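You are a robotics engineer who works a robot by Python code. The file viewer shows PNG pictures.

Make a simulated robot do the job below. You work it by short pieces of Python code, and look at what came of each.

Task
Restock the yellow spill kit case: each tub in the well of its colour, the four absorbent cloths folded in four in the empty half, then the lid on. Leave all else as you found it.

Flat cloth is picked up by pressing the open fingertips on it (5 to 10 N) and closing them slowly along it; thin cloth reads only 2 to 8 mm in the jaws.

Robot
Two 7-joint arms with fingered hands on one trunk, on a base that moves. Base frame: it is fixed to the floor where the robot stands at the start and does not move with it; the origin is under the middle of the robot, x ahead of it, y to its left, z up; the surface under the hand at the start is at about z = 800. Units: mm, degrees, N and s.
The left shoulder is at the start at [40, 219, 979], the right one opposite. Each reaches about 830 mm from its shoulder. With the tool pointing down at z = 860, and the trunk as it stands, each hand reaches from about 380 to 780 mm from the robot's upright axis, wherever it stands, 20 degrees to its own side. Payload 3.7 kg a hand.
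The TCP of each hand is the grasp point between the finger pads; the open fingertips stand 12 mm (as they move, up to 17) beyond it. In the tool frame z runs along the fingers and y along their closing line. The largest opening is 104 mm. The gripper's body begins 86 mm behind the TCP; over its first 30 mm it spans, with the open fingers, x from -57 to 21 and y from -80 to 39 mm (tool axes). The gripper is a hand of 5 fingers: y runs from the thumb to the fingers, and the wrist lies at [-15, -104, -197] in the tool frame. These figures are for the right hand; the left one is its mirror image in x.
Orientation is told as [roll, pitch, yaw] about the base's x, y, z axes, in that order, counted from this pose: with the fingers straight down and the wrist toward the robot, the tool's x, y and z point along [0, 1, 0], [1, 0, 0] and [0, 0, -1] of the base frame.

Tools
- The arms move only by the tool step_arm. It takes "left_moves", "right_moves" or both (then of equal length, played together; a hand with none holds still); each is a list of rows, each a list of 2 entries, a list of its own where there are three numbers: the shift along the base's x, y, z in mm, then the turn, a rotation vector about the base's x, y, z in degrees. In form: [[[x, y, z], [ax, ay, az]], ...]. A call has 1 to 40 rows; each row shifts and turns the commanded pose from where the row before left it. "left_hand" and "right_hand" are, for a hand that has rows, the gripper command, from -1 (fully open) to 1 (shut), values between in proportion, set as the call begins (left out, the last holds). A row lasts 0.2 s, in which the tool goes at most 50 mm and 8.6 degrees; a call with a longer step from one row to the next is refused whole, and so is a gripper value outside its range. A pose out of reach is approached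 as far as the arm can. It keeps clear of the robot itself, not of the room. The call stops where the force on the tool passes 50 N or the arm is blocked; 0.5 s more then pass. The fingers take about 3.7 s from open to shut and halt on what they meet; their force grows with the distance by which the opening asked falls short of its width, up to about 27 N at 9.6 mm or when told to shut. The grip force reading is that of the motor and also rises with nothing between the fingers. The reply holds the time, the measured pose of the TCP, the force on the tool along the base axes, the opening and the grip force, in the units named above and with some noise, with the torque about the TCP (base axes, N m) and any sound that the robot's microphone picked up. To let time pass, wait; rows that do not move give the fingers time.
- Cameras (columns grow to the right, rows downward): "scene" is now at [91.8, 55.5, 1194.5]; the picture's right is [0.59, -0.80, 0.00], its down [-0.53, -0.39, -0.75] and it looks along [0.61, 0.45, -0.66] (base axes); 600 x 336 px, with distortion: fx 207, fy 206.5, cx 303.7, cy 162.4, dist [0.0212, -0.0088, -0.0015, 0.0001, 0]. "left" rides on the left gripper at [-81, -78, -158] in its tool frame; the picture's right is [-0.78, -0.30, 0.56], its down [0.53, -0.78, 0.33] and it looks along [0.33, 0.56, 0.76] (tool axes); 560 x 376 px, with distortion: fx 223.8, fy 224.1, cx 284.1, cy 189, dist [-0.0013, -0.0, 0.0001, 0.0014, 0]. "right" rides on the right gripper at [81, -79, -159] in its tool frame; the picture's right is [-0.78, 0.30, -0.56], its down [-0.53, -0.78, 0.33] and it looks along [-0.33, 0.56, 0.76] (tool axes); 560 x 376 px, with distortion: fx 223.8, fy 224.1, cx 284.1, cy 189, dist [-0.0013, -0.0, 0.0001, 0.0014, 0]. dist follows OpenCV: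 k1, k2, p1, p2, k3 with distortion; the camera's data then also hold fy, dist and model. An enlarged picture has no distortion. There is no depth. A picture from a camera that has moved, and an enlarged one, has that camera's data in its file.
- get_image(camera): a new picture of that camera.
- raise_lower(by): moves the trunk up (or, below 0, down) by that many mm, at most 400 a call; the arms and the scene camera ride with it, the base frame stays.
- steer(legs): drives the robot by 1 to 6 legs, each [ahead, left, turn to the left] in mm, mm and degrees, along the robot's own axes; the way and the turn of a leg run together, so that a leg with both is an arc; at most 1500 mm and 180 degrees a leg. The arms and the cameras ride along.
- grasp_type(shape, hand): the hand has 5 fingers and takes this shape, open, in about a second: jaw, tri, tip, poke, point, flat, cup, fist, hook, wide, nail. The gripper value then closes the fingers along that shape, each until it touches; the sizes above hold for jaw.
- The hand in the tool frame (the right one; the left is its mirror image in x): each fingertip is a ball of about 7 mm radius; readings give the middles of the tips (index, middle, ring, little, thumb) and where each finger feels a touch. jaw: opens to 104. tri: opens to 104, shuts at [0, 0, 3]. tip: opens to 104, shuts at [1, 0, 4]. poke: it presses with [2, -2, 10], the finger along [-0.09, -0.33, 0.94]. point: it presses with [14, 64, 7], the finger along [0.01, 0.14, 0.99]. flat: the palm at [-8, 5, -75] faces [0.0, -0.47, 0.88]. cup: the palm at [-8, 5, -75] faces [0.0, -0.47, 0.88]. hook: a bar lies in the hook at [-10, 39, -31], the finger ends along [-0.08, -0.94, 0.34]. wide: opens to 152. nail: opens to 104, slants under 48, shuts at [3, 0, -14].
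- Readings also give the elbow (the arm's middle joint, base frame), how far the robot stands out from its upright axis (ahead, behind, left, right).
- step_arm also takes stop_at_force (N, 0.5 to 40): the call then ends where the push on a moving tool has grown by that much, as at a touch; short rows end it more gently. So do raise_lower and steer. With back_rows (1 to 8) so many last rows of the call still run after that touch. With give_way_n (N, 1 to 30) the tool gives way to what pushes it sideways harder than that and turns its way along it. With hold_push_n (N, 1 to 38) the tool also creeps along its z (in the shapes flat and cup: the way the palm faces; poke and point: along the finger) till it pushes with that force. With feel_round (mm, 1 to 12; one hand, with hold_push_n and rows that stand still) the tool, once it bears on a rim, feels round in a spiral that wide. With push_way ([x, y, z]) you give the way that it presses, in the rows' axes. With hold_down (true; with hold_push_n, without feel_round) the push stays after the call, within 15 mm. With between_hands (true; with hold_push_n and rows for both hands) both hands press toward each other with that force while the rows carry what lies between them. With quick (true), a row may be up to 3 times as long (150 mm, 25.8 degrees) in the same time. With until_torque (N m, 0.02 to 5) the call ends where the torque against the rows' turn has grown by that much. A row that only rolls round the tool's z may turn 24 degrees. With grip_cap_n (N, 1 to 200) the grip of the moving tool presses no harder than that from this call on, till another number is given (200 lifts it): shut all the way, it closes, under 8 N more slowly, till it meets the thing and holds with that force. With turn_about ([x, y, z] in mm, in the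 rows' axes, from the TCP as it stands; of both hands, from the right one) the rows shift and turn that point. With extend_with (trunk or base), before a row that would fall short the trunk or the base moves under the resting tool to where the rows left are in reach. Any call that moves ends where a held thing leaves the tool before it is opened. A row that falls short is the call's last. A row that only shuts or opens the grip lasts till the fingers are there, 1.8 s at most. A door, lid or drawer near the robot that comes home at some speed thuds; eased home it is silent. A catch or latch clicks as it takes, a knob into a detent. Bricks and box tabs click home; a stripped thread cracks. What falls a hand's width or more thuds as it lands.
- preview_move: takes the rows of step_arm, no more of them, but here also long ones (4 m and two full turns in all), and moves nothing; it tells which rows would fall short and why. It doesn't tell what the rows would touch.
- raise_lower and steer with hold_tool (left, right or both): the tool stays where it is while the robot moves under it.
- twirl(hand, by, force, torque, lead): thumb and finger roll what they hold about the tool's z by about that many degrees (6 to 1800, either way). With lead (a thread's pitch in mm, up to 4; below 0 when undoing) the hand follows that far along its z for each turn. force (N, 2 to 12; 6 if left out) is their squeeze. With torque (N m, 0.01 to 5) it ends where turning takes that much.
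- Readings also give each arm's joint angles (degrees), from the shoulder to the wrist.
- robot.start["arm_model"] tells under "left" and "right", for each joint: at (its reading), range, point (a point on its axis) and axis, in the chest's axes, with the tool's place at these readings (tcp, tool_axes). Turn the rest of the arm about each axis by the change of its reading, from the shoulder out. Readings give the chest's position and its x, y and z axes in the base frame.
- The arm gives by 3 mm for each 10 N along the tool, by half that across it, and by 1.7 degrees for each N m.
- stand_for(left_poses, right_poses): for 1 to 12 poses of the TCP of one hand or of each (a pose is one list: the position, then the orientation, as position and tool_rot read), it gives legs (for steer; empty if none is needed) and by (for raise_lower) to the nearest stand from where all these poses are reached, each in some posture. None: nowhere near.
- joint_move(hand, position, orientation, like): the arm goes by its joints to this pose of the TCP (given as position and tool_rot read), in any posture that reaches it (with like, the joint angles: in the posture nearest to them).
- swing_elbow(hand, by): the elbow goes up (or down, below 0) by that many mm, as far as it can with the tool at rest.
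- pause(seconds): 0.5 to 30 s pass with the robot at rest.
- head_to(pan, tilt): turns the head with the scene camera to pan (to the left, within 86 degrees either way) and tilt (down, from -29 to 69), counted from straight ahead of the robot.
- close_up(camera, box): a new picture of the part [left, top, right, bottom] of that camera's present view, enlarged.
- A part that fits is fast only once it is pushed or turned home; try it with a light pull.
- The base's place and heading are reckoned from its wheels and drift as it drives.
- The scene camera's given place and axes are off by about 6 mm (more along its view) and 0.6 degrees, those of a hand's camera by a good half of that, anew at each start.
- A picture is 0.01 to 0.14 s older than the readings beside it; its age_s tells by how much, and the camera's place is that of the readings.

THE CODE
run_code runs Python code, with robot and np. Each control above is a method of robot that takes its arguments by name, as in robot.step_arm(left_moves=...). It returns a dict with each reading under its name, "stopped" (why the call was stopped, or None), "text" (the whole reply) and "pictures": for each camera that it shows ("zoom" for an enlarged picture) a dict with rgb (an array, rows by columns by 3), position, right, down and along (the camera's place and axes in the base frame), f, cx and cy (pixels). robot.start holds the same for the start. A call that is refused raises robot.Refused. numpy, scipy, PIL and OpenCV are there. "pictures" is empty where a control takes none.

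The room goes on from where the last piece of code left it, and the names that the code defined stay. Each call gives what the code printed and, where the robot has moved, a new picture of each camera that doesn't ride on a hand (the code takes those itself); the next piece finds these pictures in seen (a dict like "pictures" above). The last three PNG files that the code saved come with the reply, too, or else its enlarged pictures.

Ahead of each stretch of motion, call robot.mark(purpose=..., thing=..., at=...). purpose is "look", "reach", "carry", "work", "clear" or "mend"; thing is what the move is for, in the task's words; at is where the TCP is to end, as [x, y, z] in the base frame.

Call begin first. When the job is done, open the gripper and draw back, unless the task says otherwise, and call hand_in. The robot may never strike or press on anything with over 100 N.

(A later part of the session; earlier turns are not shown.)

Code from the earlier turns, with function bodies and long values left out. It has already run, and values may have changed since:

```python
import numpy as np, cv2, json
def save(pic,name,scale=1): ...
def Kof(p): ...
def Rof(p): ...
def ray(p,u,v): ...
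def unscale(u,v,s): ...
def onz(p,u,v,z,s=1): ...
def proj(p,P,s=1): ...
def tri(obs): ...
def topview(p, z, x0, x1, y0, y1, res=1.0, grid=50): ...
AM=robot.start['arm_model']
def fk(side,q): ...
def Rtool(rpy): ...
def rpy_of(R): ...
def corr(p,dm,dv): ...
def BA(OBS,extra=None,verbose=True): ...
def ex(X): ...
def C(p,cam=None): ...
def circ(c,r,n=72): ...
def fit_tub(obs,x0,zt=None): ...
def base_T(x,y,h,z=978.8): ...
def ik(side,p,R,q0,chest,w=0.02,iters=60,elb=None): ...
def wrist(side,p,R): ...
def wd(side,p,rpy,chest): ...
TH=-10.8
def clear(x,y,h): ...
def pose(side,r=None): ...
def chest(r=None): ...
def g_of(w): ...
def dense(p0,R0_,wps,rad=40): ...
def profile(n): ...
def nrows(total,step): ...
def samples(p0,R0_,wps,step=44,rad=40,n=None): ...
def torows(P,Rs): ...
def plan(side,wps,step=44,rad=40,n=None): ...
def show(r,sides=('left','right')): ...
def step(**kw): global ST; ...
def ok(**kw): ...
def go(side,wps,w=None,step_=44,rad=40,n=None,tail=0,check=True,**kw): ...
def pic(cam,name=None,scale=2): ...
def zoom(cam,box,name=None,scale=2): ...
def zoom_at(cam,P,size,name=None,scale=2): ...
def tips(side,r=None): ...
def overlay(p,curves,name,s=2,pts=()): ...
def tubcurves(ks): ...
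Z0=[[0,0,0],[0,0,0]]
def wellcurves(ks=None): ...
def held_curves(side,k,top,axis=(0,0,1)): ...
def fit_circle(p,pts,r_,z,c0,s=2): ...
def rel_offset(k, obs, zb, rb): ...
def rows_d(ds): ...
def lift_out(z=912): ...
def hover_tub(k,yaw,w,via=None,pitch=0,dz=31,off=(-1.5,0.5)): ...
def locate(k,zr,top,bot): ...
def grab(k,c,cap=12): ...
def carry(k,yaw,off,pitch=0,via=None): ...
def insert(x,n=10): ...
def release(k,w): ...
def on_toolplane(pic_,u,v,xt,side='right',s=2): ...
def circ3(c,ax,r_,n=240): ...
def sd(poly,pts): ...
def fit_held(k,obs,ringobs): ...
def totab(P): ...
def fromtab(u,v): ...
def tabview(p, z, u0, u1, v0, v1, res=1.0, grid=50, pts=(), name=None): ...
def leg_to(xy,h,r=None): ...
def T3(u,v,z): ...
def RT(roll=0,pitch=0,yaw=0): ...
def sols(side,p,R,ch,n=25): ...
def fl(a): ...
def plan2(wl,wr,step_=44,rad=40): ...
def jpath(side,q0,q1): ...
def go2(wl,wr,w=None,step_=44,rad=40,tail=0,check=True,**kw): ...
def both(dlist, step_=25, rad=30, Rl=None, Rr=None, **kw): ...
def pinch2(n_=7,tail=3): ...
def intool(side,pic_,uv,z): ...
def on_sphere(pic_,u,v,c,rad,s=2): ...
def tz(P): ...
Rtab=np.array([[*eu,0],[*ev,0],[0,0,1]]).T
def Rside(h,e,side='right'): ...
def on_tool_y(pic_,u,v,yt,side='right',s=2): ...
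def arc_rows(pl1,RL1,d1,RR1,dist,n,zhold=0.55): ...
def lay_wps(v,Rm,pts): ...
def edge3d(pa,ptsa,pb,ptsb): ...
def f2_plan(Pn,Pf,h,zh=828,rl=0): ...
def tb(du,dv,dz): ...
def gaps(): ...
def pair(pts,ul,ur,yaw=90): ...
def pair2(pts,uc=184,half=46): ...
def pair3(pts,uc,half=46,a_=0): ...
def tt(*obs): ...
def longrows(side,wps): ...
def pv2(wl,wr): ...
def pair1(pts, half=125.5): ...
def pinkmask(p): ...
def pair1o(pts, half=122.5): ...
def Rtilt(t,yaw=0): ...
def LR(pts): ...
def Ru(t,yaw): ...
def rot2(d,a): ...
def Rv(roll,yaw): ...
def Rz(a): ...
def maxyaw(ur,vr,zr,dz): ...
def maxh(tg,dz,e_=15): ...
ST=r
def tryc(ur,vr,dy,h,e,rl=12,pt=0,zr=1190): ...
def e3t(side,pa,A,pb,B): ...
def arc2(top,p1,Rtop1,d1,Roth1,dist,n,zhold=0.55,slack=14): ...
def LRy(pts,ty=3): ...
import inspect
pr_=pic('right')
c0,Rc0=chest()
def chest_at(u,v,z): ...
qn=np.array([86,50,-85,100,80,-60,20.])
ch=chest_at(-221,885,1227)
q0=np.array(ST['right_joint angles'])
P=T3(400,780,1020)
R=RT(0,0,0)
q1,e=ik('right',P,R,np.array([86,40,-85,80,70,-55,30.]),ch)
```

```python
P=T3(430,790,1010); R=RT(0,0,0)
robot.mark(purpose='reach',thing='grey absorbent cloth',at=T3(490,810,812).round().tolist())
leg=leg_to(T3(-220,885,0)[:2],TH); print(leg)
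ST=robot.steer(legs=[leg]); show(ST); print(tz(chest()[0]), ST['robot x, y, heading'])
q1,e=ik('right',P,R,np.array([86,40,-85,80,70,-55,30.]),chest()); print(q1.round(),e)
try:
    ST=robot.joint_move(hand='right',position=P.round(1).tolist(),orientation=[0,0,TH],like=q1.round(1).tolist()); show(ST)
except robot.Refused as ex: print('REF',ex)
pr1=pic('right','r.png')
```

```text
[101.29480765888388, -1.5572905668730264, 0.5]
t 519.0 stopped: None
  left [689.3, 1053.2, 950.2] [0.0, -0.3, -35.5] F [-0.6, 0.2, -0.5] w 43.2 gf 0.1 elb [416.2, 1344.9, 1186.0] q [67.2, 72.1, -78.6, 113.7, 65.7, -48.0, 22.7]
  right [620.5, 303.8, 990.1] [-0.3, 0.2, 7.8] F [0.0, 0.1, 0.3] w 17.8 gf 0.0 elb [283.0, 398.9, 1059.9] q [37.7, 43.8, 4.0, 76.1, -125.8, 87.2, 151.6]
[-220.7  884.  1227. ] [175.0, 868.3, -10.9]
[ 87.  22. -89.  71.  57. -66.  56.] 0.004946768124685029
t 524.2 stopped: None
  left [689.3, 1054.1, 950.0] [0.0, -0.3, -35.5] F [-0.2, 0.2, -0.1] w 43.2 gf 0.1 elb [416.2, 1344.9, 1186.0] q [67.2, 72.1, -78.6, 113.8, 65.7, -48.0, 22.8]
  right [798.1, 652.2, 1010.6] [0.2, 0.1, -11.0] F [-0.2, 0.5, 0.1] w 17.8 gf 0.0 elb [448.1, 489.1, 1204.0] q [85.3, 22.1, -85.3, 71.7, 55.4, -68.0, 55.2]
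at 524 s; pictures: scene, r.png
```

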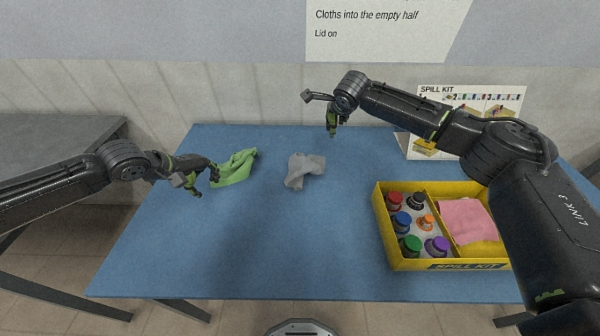

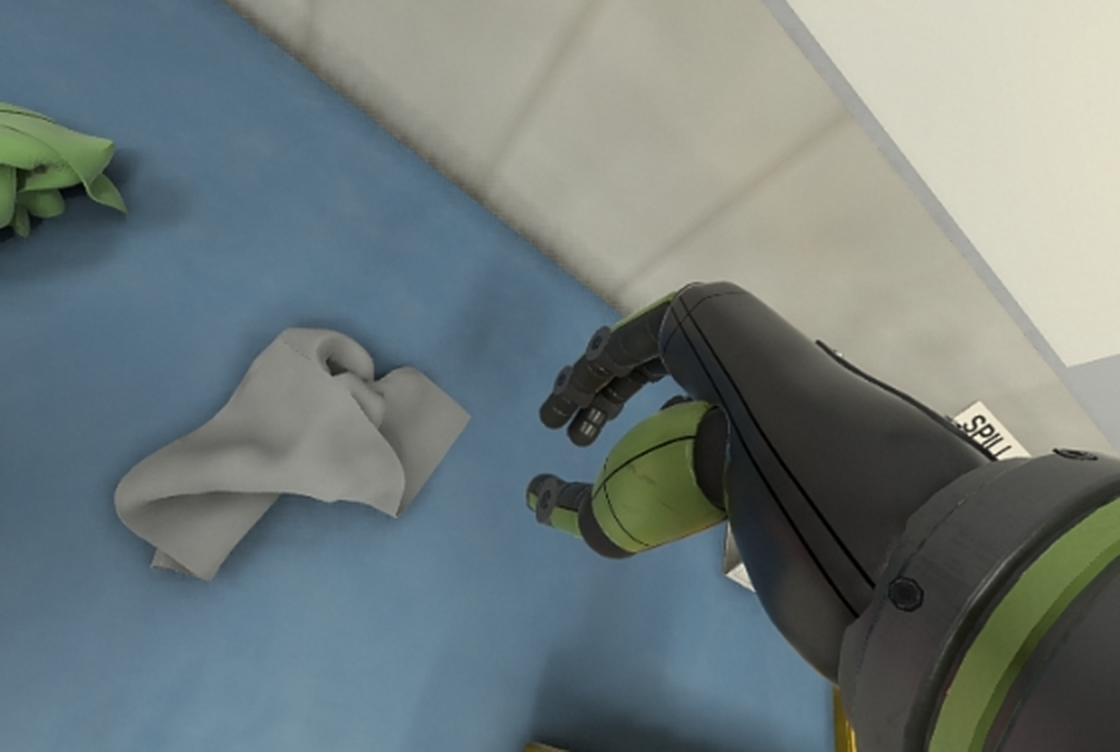

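```python
zr=zoom_at('right',T3(480,830,805),110,'r.png')
zs=zoom_at('scene',T3(470,860,805),90,'s.png')
tabview(C(zr),800,400,560,760,920,res=0.2,grid=20,name='rt.png')
```

```text
at 524 s; pictures: r.png, s.png, rt.png
```

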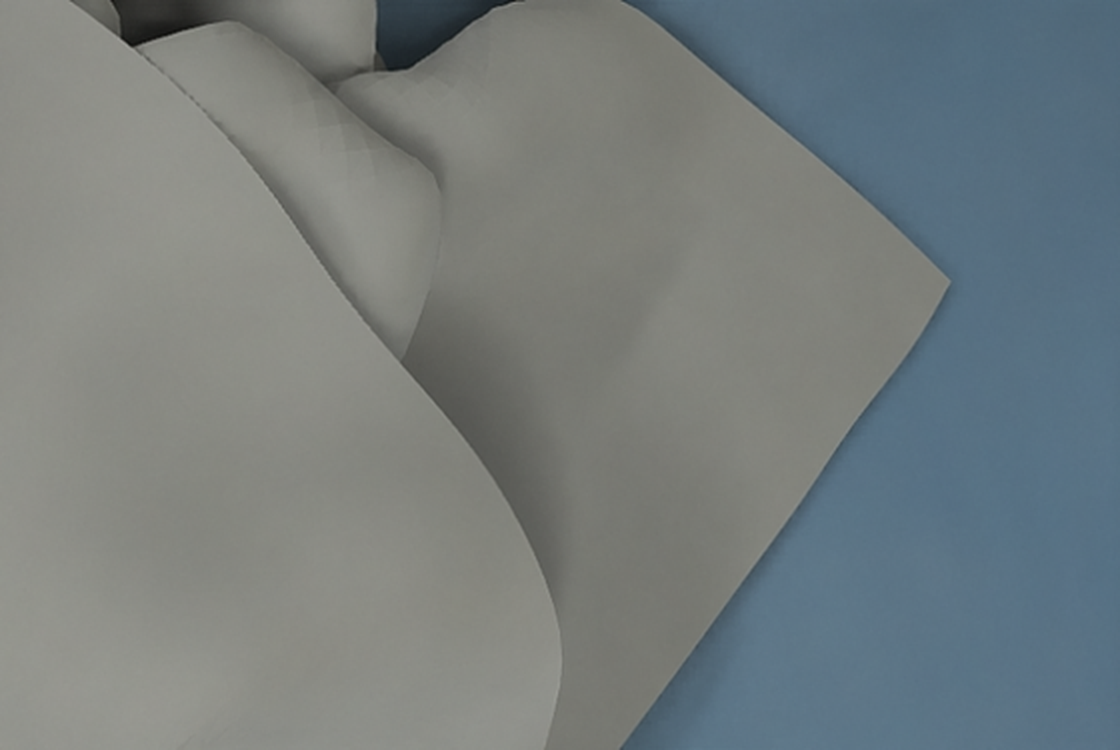

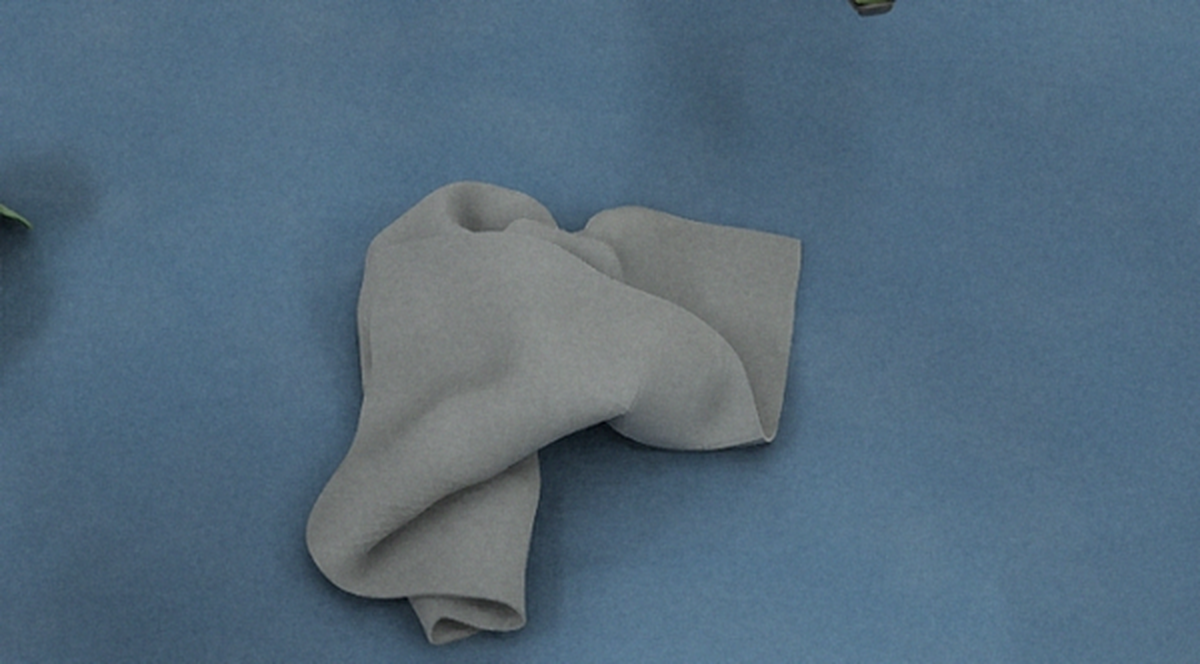

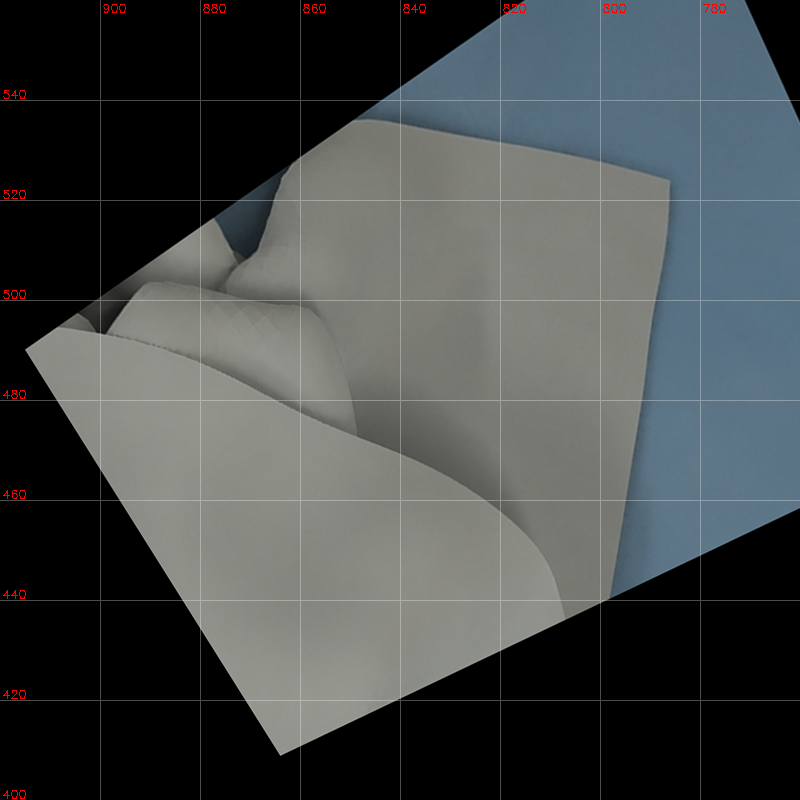

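```python
ST=robot.raise_lower(by=-115,hold_tool='left'); show(ST)
R=RT(0,0,-6)
go('right',[(T3(488,812,862),R),(T3(491,814,824),R)],w=34,step_=25,rad=25,tail=1)
zr=zoom_at('right',T3(490,815,802),150,'r.png')
print(ST['right_fingertips'])
```

```text
t 526.6 stopped: None
  left [689.2, 1054.1, 951.1] [-0.1, -0.4, -35.5] F [0.0, 0.0, -0.1] w 43.2 gf 0.1 elb [420.1, 1346.2, 1100.0] q [80.1, 72.6, -71.2, 115.2, 79.5, -64.0, 19.3]
  right [798.3, 651.7, 895.6] [0.2, 0.1, -11.0] F [-0.1, 0.1, 0.5] w 17.8 gf 0.0 elb [448.1, 490.1, 1089.1] q [85.1, 21.9, -85.2, 71.3, 55.3, -67.9, 54.9]
t 528.2 stopped: None
  right [863.0, 663.4, 822.8] [-0.4, -0.2, -16.3] F [0.0, -0.1, 0.1] w 31.6 gf 0.0 elb [479.1, 587.1, 1056.1] q [79.3, 3.4, -84.8, 36.4, 52.8, -56.5, 48.1]
   ["right joints allow a turn about the tool's z of: [20.0, -40.0]"]
[[9.3, 24.0, 4.4], [-8.7, 24.0, 4.3], [-24.5, -6.8, -54.9], [-36.0, -8.6, -62.3], [-0.6, -24.8, 3.1]]
at 528 s; pictures: scene, r.png
```

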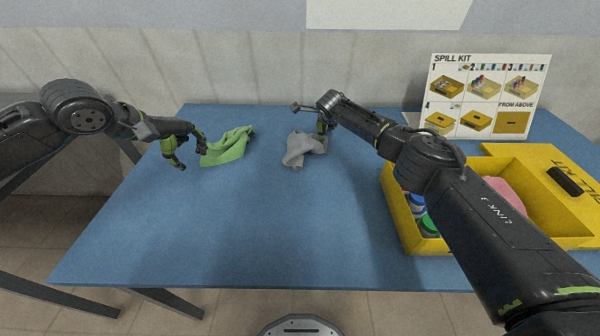

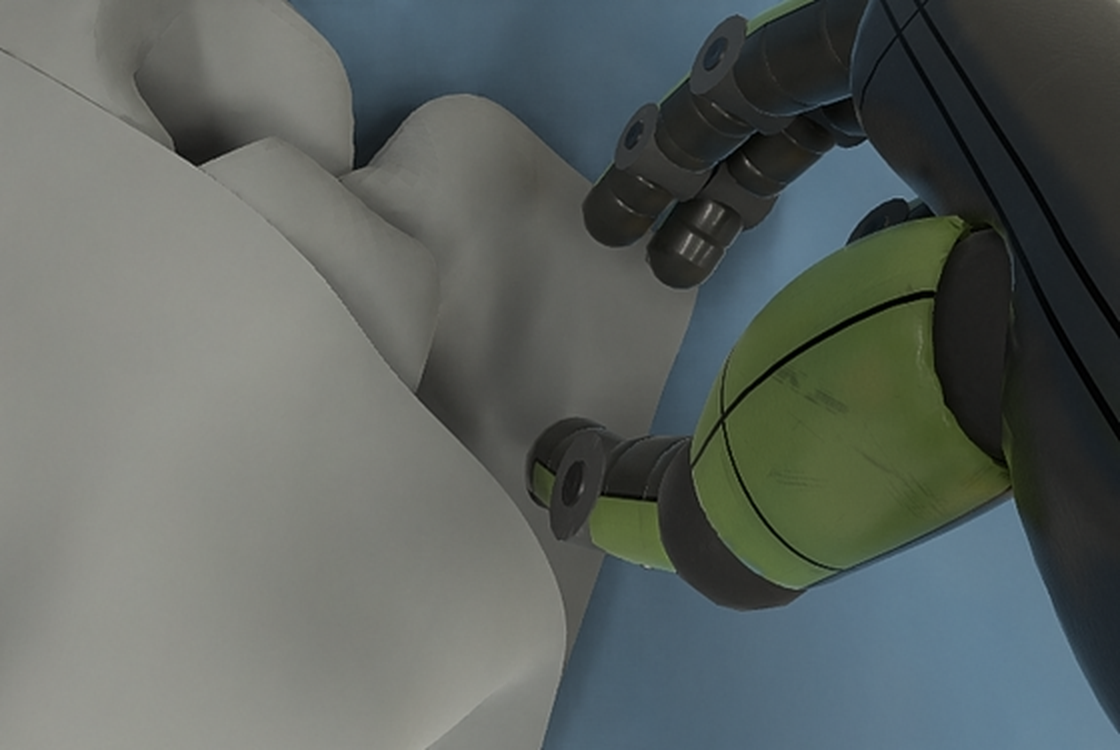

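```python
robot.mark(purpose='reach',thing='grey absorbent cloth',at=T3(491,814,810).round().tolist())
step(right_moves=[[[0,0,-6],[0,0,0]],[[0,0,-4],[0,0,0]],Z0,Z0,Z0],hold_push_n=7)
step(right_moves=[Z0]*8,right_hand=1,hold_push_n=7,grip_cap_n=16)
print(ST['right_fingertips'])
zr=zoom_at('right',T3(490,815,802),150,'r.png')
```

```text
t 529.5 stopped: None
  right [863.2, 664.6, 809.2] [-0.3, -0.3, -16.3] F [-0.8, 0.4, 6.8] w 32.4 gf 0.0 elb [479.0, 594.1, 1047.9] q [77.9, 2.1, -84.7, 33.7, 52.3, -54.7, 47.4]
   ["right joints allow a turn about the tool's z of: [20.0, -30.0]"]
t 532.6 stopped: None
  right [863.4, 664.5, 809.4] [-0.3, -0.3, -16.3] F [-1.4, 1.1, 7.1] w 0.0 gf 16.4 elb [479.0, 594.1, 1047.9] q [77.9, 2.1, -84.6, 33.6, 52.2, -54.6, 47.4]
   ["right joints allow a turn about the tool's z of: [20.0, -30.0]"]
[[10.1, 0.9, 4.3], [-11.7, 3.0, 4.4], [-25.3, -4.4, -65.1], [-36.6, -5.7, -71.1], [-2.3, -6.1, 3.6]]
at 533 s; pictures: scene, r.png
```

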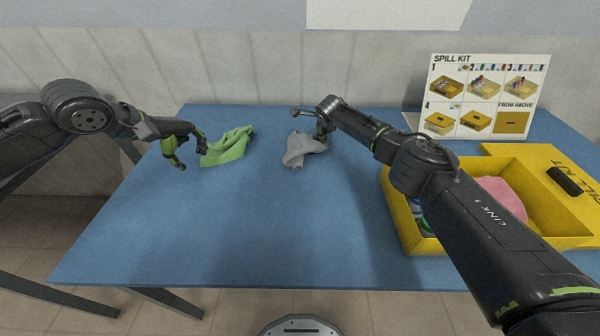

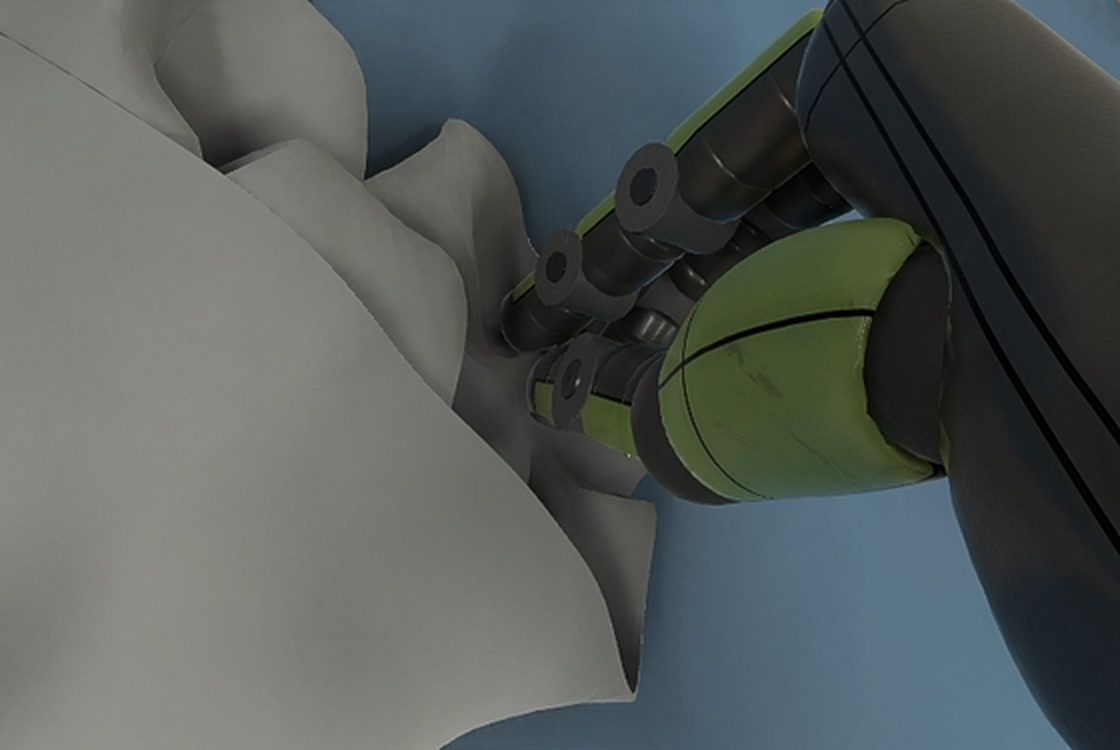

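```python
gaps()
zs=zoom_at('scene',T3(490,820,805),60,'s.png')
zl=zoom_at('left',T3(490,820,805),120,'l.png')
print(ST['text'])
```

```text
{'left': (np.float64(59.4), 0.0, [[-8.4, 29.1, 4.2], [9.3, 29.2, 4.2], [-0.5, -30.2, 2.7]]), 'right': (np.float64(8.0), 16.4, [[10.1, 0.9, 4.3], [-11.7, 3.0, 4.4], [-2.3, -6.1, 3.6]])}
time: 532.6
left_position: [688.8, 1054.4, 950.1]
left_tool_rot: [-0.1, -0.4, -35.5]
left_force: [0.0, -0.1, -0.1]
left_mean force: [-0.09, -0.13, -0.08]
left_moment: [0.01, -0.01, 0.0]
left_width: 43.2
left_finger_force: 0.0
left_shape: tri
left_fingertips: [[-8.4, 29.1, 4.2], [9.3, 29.2, 4.2], [24.6, -7.8, -54.6], [36.5, -8.4, -61.8], [-0.5, -30.2, 2.7]]
left_joint angles: [80.0, 72.4, -71.3, 115.1, 79.3, -63.9, 19.3]
left_elbow: [419.9, 1345.0, 1099.1]
right_position: [863.4, 664.5, 809.4]
right_tool_rot: [-0.3, -0.3, -16.3]
right_force: [-1.4, 1.1, 7.1]
right_mean force: [-1.06, 1.0, 6.46]
right_moment: [-0.02, 0.05, -0.03]
right_width: 0.0
right_finger_force: 16.4
right_shape: tri
right_fingertips: [[10.1, 0.9, 4.3], [-11.7, 3.0, 4.4], [-25.3, -4.4, -65.1], [-36.6, -5.7, -71.1], [-2.3, -6.1, 3.6]]
right_joint angles: [77.9, 2.1, -84.6, 33.6, 52.2, -54.6, 47.4]
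right_elbow: [479.0, 594.1, 1047.9]
right joints allow a turn about the tool's z of: [20.0, -30.0]
trunk travel left (down, up): [-350.0, 122.0]
robot x, y, heading: [174.8, 868.3, -10.9]
stands out: [760.0, 370.0, 590.0, 280.0]
chest position: [174.9, 868.9, 1112.3]
chest axes: [[0.9823, -0.1871, -0.0012], [0.1871, 0.9823, -0.0019], [0.0015, 0.0016, 1.0]]
head pan, tilt: [0.0, 46.0]
at 533 s; pictures: s.png, l.png
```

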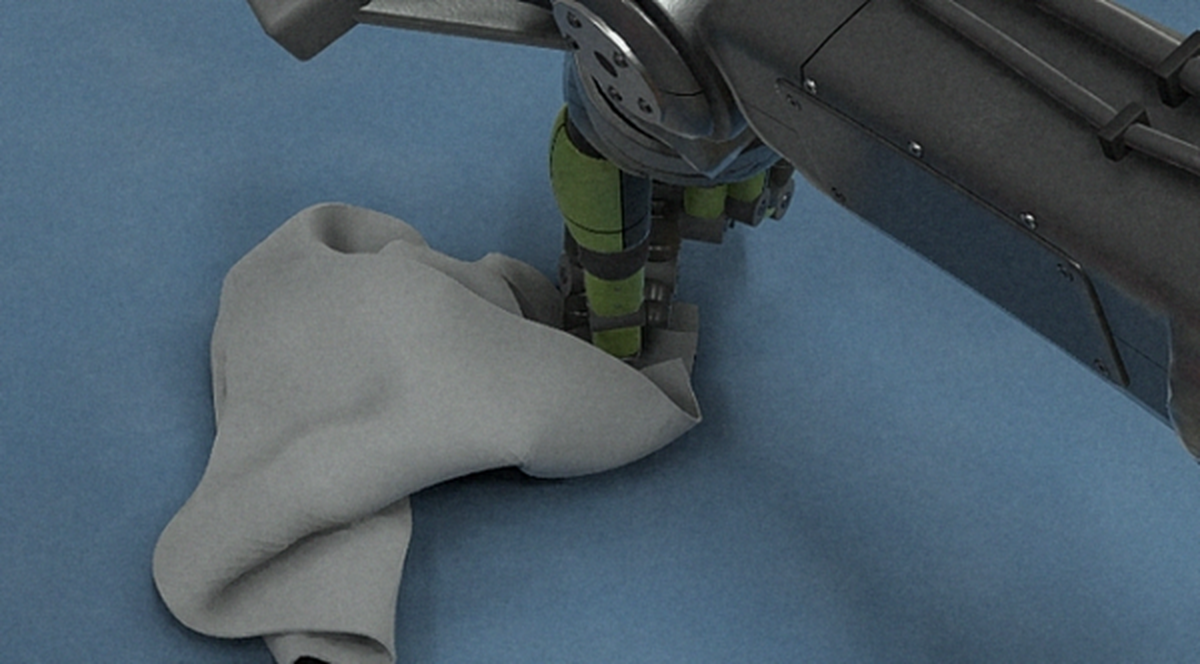

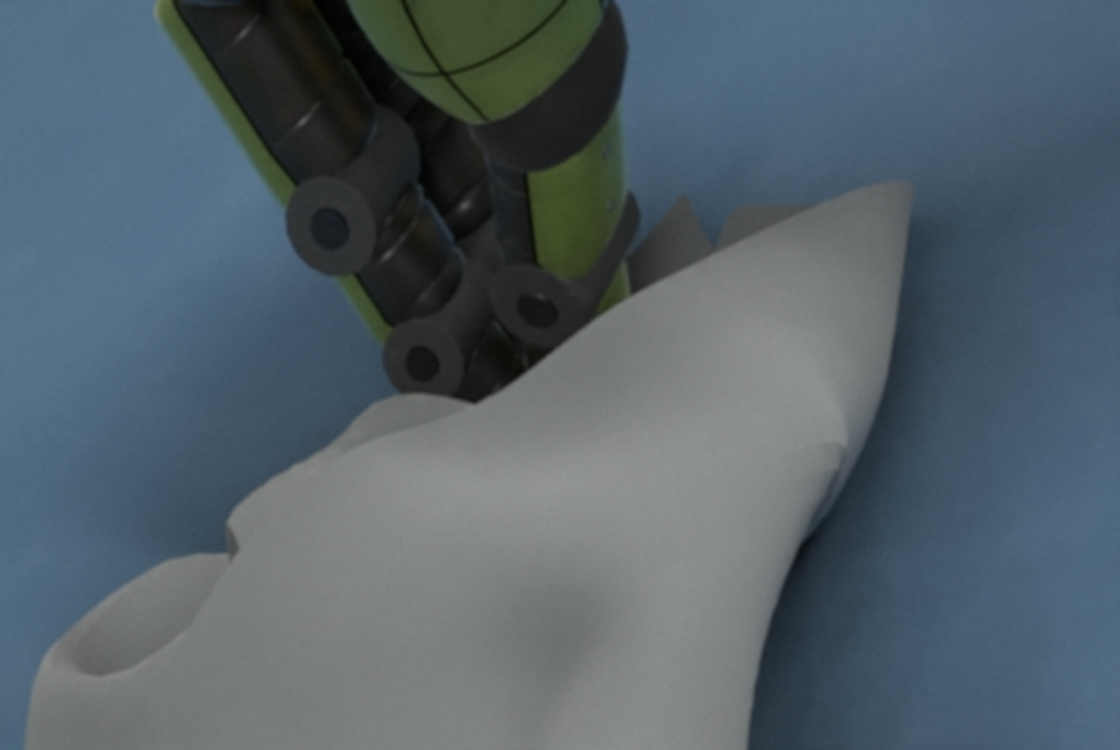

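```python
robot.mark(purpose='mend',thing='grey absorbent cloth',at=T3(491,814,810).round().tolist())
ax=pose('right')[1][:,0]   # tool x (about +v)
rot=(ax*-0.6).round(3).tolist()
step(right_moves=[[[0,0,0],rot]]*5+[Z0]*3,right_hand=g_of(36),hold_push_n=7)
print(ST['right_fingertips'],ST['right_moment'],ST['right_mean force'])
p,R=pose('right'); print('moment in tool',R.T@np.array(ST['right_moment']))
zr=zoom_at('right',T3(490,815,802),150,'r.png')
zs=zoom_at('scene',T3(490,820,805),60,'s.png')
```

```text
t 534.7 stopped: None
  right [864.0, 664.3, 810.0] [-0.3, -3.1, -16.6] F [2.3, -0.2, 10.1] w 35.6 gf 0.1 elb [475.9, 582.0, 1046.2] q [77.5, 4.4, -86.0, 39.2, 48.2, -54.2, 53.1]
   ["right joints allow a turn about the tool's z of: [20.0, -40.0]"]
[[9.0, 25.3, 3.4], [-9.2, 25.1, 4.3], [-25.1, -6.9, -54.5], [-37.0, -8.4, -61.9], [0.2, -24.1, 3.7]] [0.07, 0.24, -0.03] [0.54, 0.11, 7.33]
moment in tool [ 0.3 -0.   0. ]
at 535 s; pictures: scene, r.png, s.png
```

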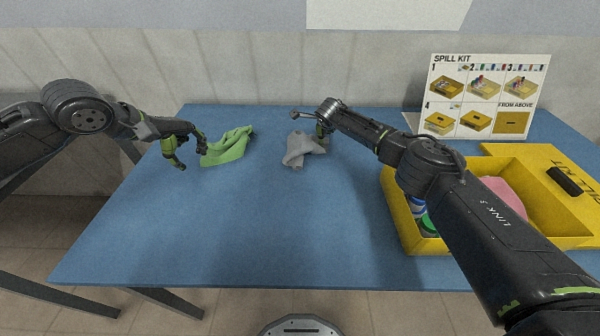

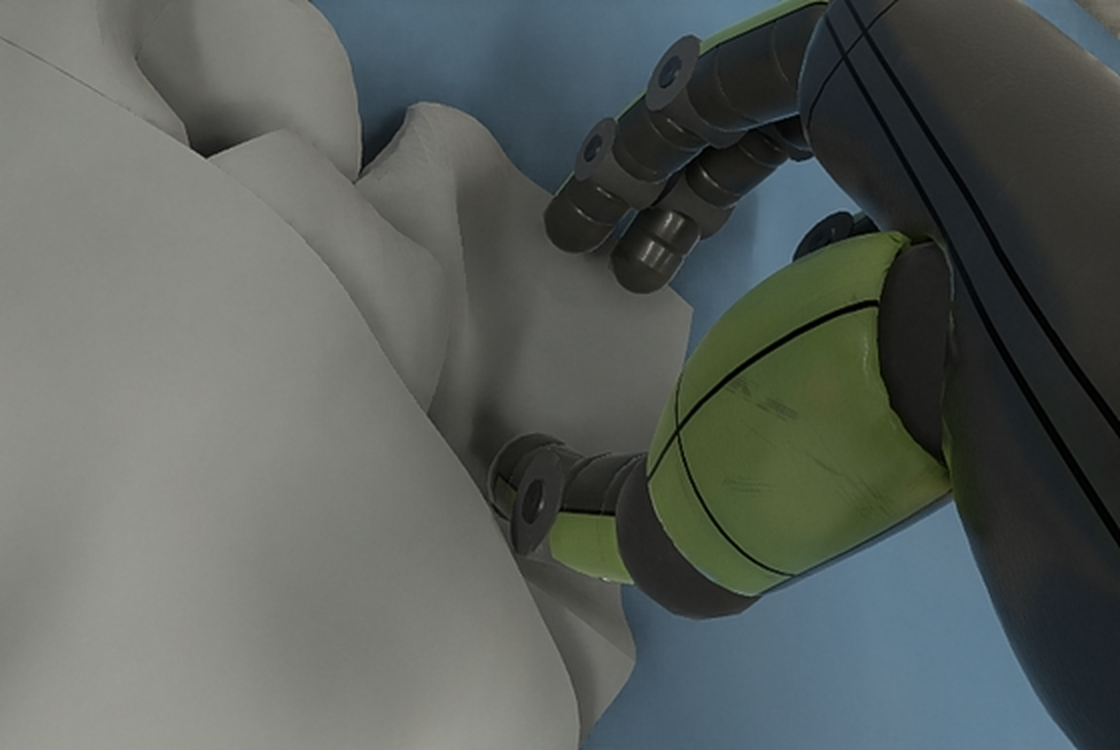

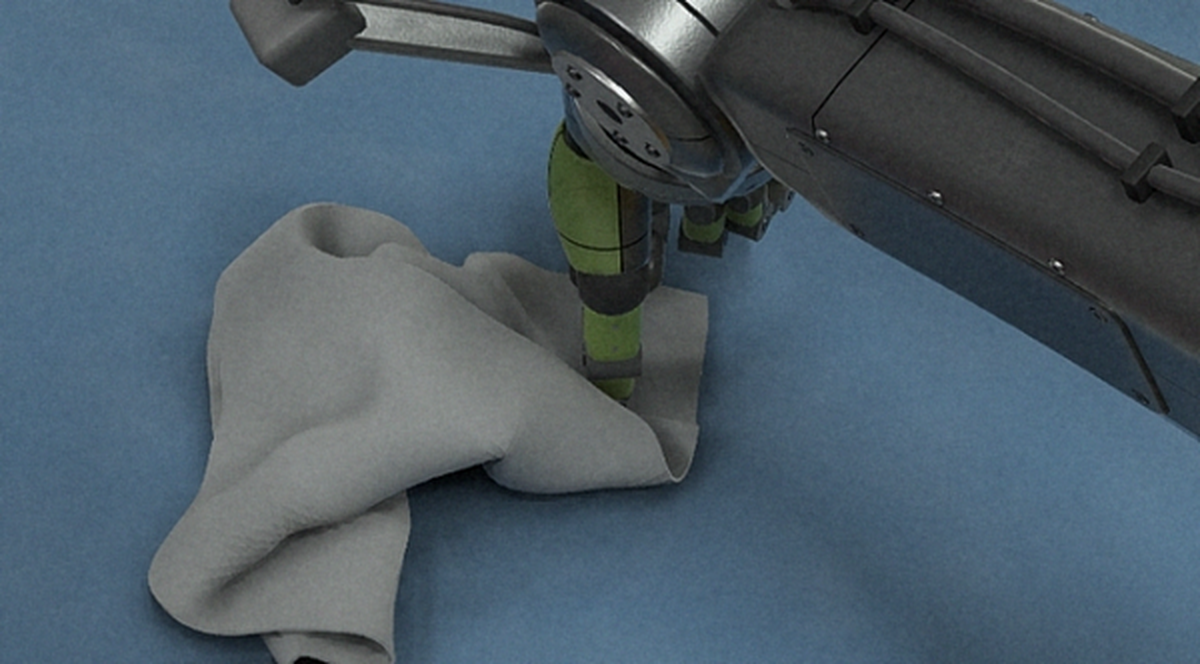

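```python
def mom(side):
    p,R=pose(side); m=R.T@np.array(ST[side+'_moment']); f=R.T@np.array(ST[side+'_force'])
    # centre of pressure in tool x,y (contact 11 mm beyond TCP)
    y=(m[0]*1000+11*f[1])/f[2]; x=(11*f[0]-m[1]*1000)/f[2]
    print('F tool',f.round(1),'M',np.round(m*1000).tolist(),'centre of pressure x,y',round(x,1),round(y,1), ST[side+'_fingertips'][:2],ST[side+'_fingertips'][4]); return y
mom('right')
rot=(ax*0.5).round(3).tolist()
step(right_moves=[Z0,Z0]+[[[0,0,0],rot]]*3+[Z0]*2,right_hand=g_of(27),hold_push_n=9)
mom('right')
zr=zoom_at('right',T3(490,815,802),150,'r.png')
```

```text
F tool [  0.4   2.8 -10. ] M [250.0, -3.0, 29.0] centre of pressure x,y -0.8 -28.2 [[9.0, 25.3, 3.4], [-9.2, 25.1, 4.3]] [0.2, -24.1, 3.7]
t 537.3 stopped: None
  right [862.2, 665.0, 809.7] [-0.2, -1.5, -16.6] F [-1.9, 0.0, 10.1] w 25.9 gf 0.0 elb [477.1, 586.9, 1047.0] q [77.6, 3.4, -85.0, 36.6, 50.3, -54.6, 50.2]
   ["right joints allow a turn about the tool's z of: [20.0, -40.0]"]
F tool [ -0.6  -1.6 -10.1] M [246.0, 21.0, -0.0] centre of pressure x,y 2.7 -22.6 [[8.6, 21.3, 4.6], [-9.3, 21.2, 3.7]] [0.2, -22.1, 3.5]
at 537 s; pictures: scene, r.png
```

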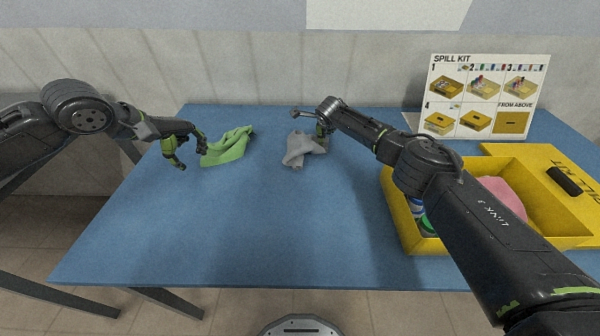

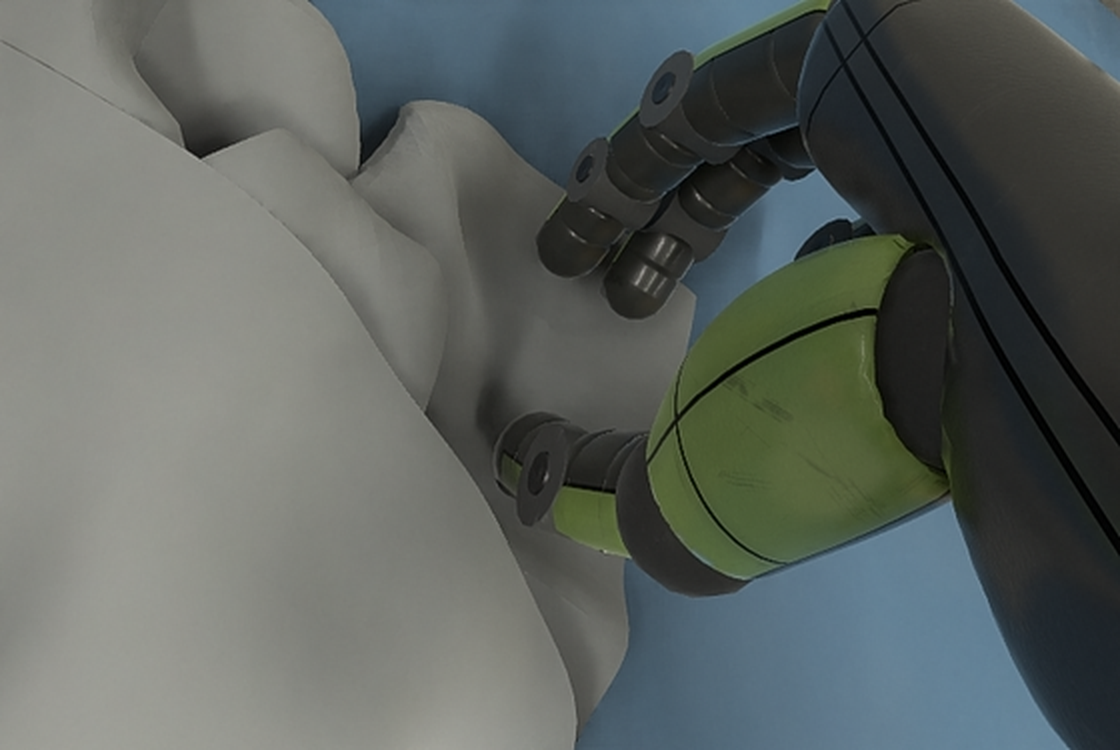

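```python
import types
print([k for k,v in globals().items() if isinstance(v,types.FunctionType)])
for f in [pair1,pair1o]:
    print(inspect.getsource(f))
zs=zoom_at('scene',T3(490,820,805),60,'s.png')
print(intool('right',zr,[(695,293),(563,186),(665,270),(690,350),(627,570)],800.5).round())
```

```text
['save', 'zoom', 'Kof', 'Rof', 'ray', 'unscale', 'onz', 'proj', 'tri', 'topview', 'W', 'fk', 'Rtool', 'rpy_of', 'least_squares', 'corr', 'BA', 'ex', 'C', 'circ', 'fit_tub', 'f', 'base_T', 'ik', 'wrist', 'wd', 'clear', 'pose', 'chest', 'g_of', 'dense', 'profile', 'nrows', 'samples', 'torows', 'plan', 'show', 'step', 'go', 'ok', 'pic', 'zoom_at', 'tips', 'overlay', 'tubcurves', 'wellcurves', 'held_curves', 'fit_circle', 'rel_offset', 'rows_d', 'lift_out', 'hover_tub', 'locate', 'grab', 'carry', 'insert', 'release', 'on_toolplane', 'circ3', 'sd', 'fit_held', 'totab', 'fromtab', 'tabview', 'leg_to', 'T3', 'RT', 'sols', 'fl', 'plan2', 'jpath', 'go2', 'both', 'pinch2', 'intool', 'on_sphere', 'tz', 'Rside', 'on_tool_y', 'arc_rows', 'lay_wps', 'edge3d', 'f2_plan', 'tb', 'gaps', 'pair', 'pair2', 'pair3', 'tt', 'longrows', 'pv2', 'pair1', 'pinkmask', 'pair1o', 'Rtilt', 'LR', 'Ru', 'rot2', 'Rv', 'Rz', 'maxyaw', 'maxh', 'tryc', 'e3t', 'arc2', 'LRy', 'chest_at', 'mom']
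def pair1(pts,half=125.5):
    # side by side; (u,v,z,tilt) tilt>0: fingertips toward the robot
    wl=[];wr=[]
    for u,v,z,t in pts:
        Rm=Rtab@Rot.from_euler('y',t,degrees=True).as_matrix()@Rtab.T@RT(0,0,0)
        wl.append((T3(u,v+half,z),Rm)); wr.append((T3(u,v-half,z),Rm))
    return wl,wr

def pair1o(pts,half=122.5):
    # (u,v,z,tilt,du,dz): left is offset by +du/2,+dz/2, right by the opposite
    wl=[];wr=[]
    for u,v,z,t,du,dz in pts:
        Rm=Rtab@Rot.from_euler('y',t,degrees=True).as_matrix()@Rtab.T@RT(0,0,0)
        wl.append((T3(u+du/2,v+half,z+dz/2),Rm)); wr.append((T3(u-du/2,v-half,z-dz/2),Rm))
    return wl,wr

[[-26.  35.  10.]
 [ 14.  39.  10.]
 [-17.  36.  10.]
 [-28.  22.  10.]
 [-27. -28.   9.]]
at 537 s; pictures: s.png
```

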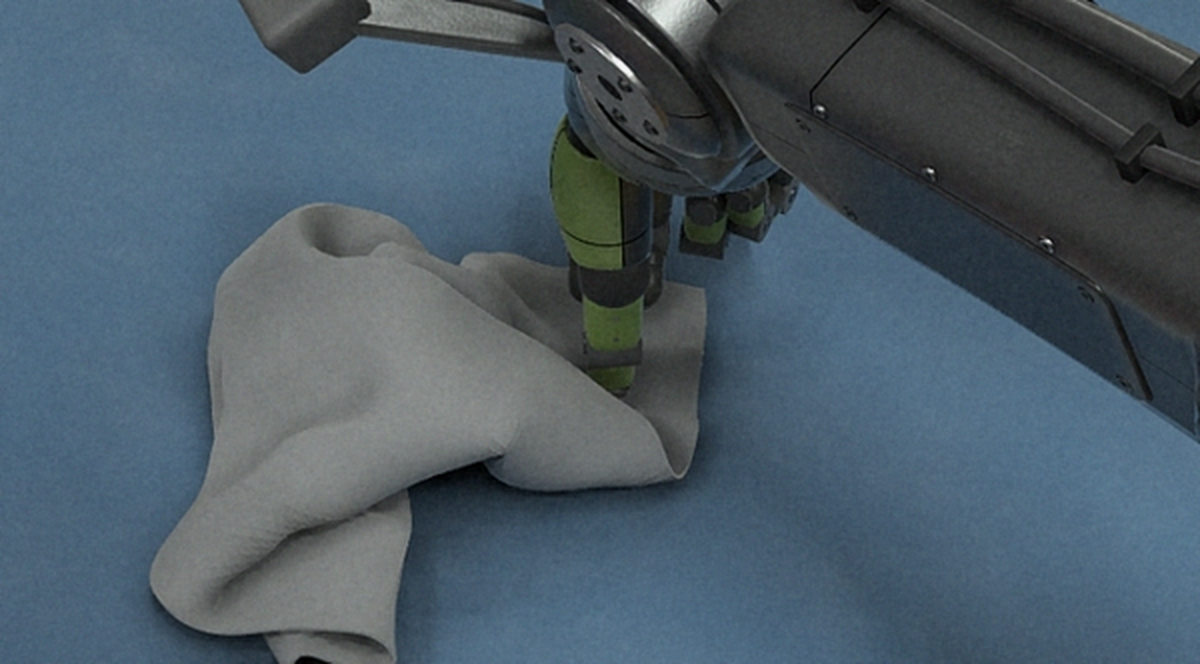

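```python
rot=(ax*0.4).round(3).tolist()
step(right_moves=[[[0,0,0],rot]]*2+[Z0]*4,right_hand=1,hold_push_n=9,grip_cap_n=16)
mom('right'); gaps()
zr=zoom_at('right',T3(490,815,802),150,'r.png')
zs=zoom_at('scene',T3(490,820,805),60,'s.png')
```

```text
t 539.0 stopped: None
  right [864.1, 664.3, 809.5] [-0.1, -1.2, -16.5] F [0.3, 0.1, 8.9] w 0.0 gf 14.8 elb [478.0, 590.0, 1047.0] q [77.7, 2.9, -84.7, 35.4, 50.8, -54.4, 49.1]
   ["right joints allow a turn about the tool's z of: [20.0, -30.0]"]
F tool [ 0.2  0.4 -8.9] M [4.0, -23.0, 30.0] centre of pressure x,y -2.8 -1.0 [[8.7, 2.0, 3.7], [-8.6, 4.0, 4.3]] [-0.6, -11.7, 2.8]
{'left': (np.float64(59.4), 0.1, [[-8.4, 29.1, 4.2], [9.3, 29.2, 4.2], [-0.5, -30.2, 2.7]]), 'right': (np.float64(14.7), 14.8, [[8.7, 2.0, 3.7], [-8.6, 4.0, 4.3], [-0.6, -11.7, 2.8]])}
at 539 s; pictures: scene, r.png, s.png
```

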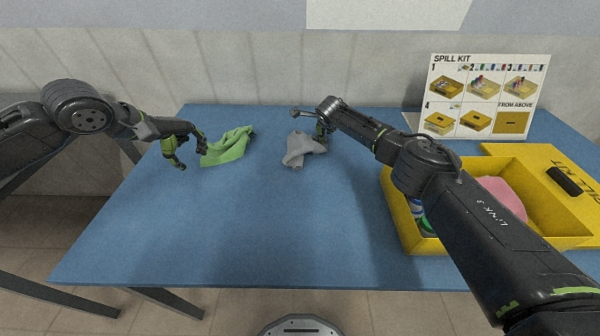

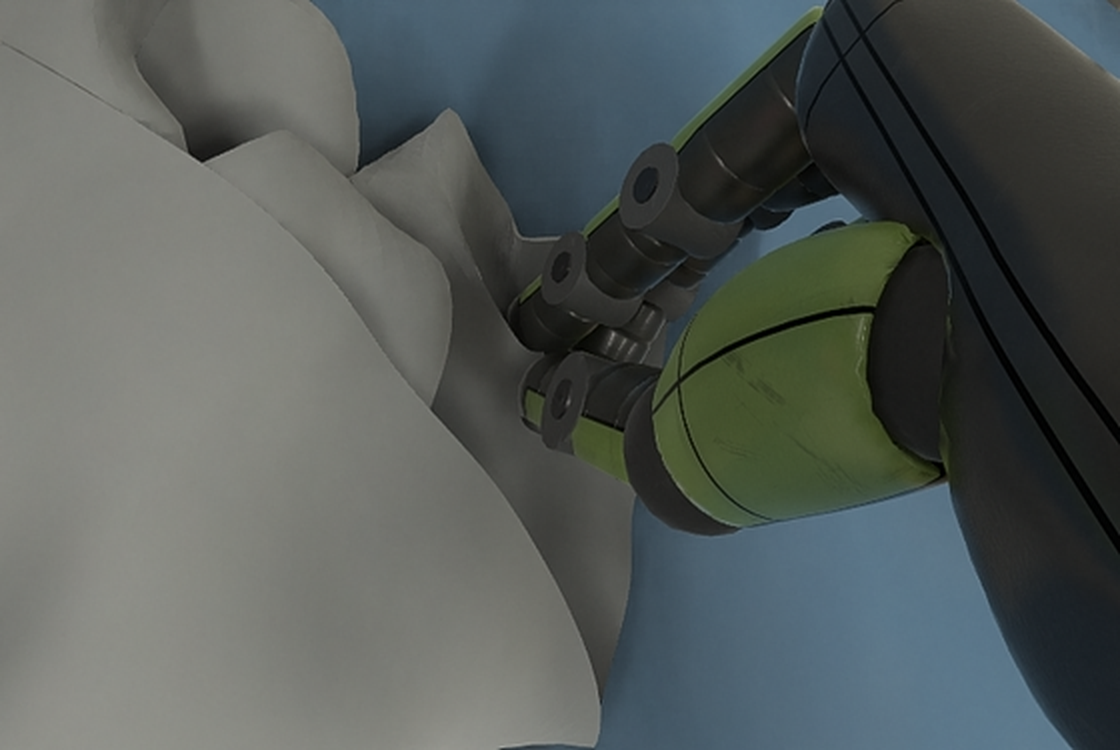

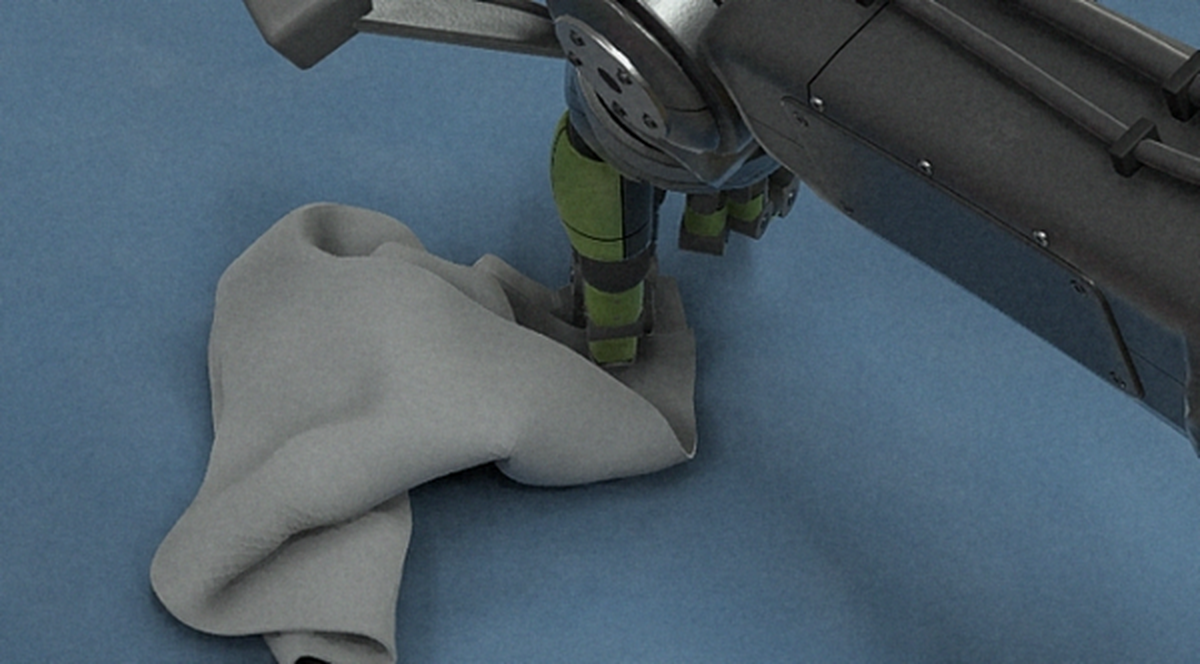

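```python
robot.mark(purpose='carry',thing='grey absorbent cloth',at=T3(350,860,1200).round().tolist())
go('right',[(T3(488,816,850),None),(T3(455,835,960),RT(0,0,0)),(T3(350,860,1085),RT(0,0,0))],step_=34,rad=60)
gaps()
ST=robot.raise_lower(by=115,hold_tool='left'); show(ST)
ST=robot.pause(seconds=1.0)
zs=zoom_at('scene',T3(350,860,1010),480,'s.png')
pl=pic('left','l.png'); prr=pic('right','r.png')
```

```text
t 542.0 stopped: None
  right [731.5, 736.0, 1079.3] [-0.3, 0.6, -10.9] F [-0.1, 0.5, -0.2] w 0.0 gf 15.7 elb [457.9, 522.1, 1177.1] q [100.9, 15.5, -74.4, 80.1, 64.1, -93.6, 60.4]
   ["right joints allow a turn about the tool's z of: [80.0, -100.0]"]
{'left': (np.float64(59.4), 0.1, [[-8.4, 29.1, 4.2], [9.3, 29.2, 4.2], [-0.5, -30.2, 2.7]]), 'right': (np.float64(12.0), 15.7, [[7.3, 1.8, 3.6], [-7.0, 4.2, 4.4], [-1.5, -9.0, 4.0]])}
t 544.6 stopped: None
  left [689.2, 1054.4, 948.9] [0.0, -0.3, -35.6] F [-0.4, 0.2, -0.1] w 43.2 gf 0.1 elb [416.1, 1345.0, 1187.0] q [67.6, 72.0, -79.3, 113.6, 65.5, -47.7, 22.9]
  right [731.9, 735.6, 1193.5] [-0.4, 0.6, -10.9] F [0.2, 0.0, 0.1] w 0.0 gf 16.1 elb [457.0, 520.8, 1293.9] q [101.4, 15.8, -75.1, 80.4, 64.8, -93.2, 60.7]
at 547 s; pictures: scene, s.png, l.png, r.png
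```

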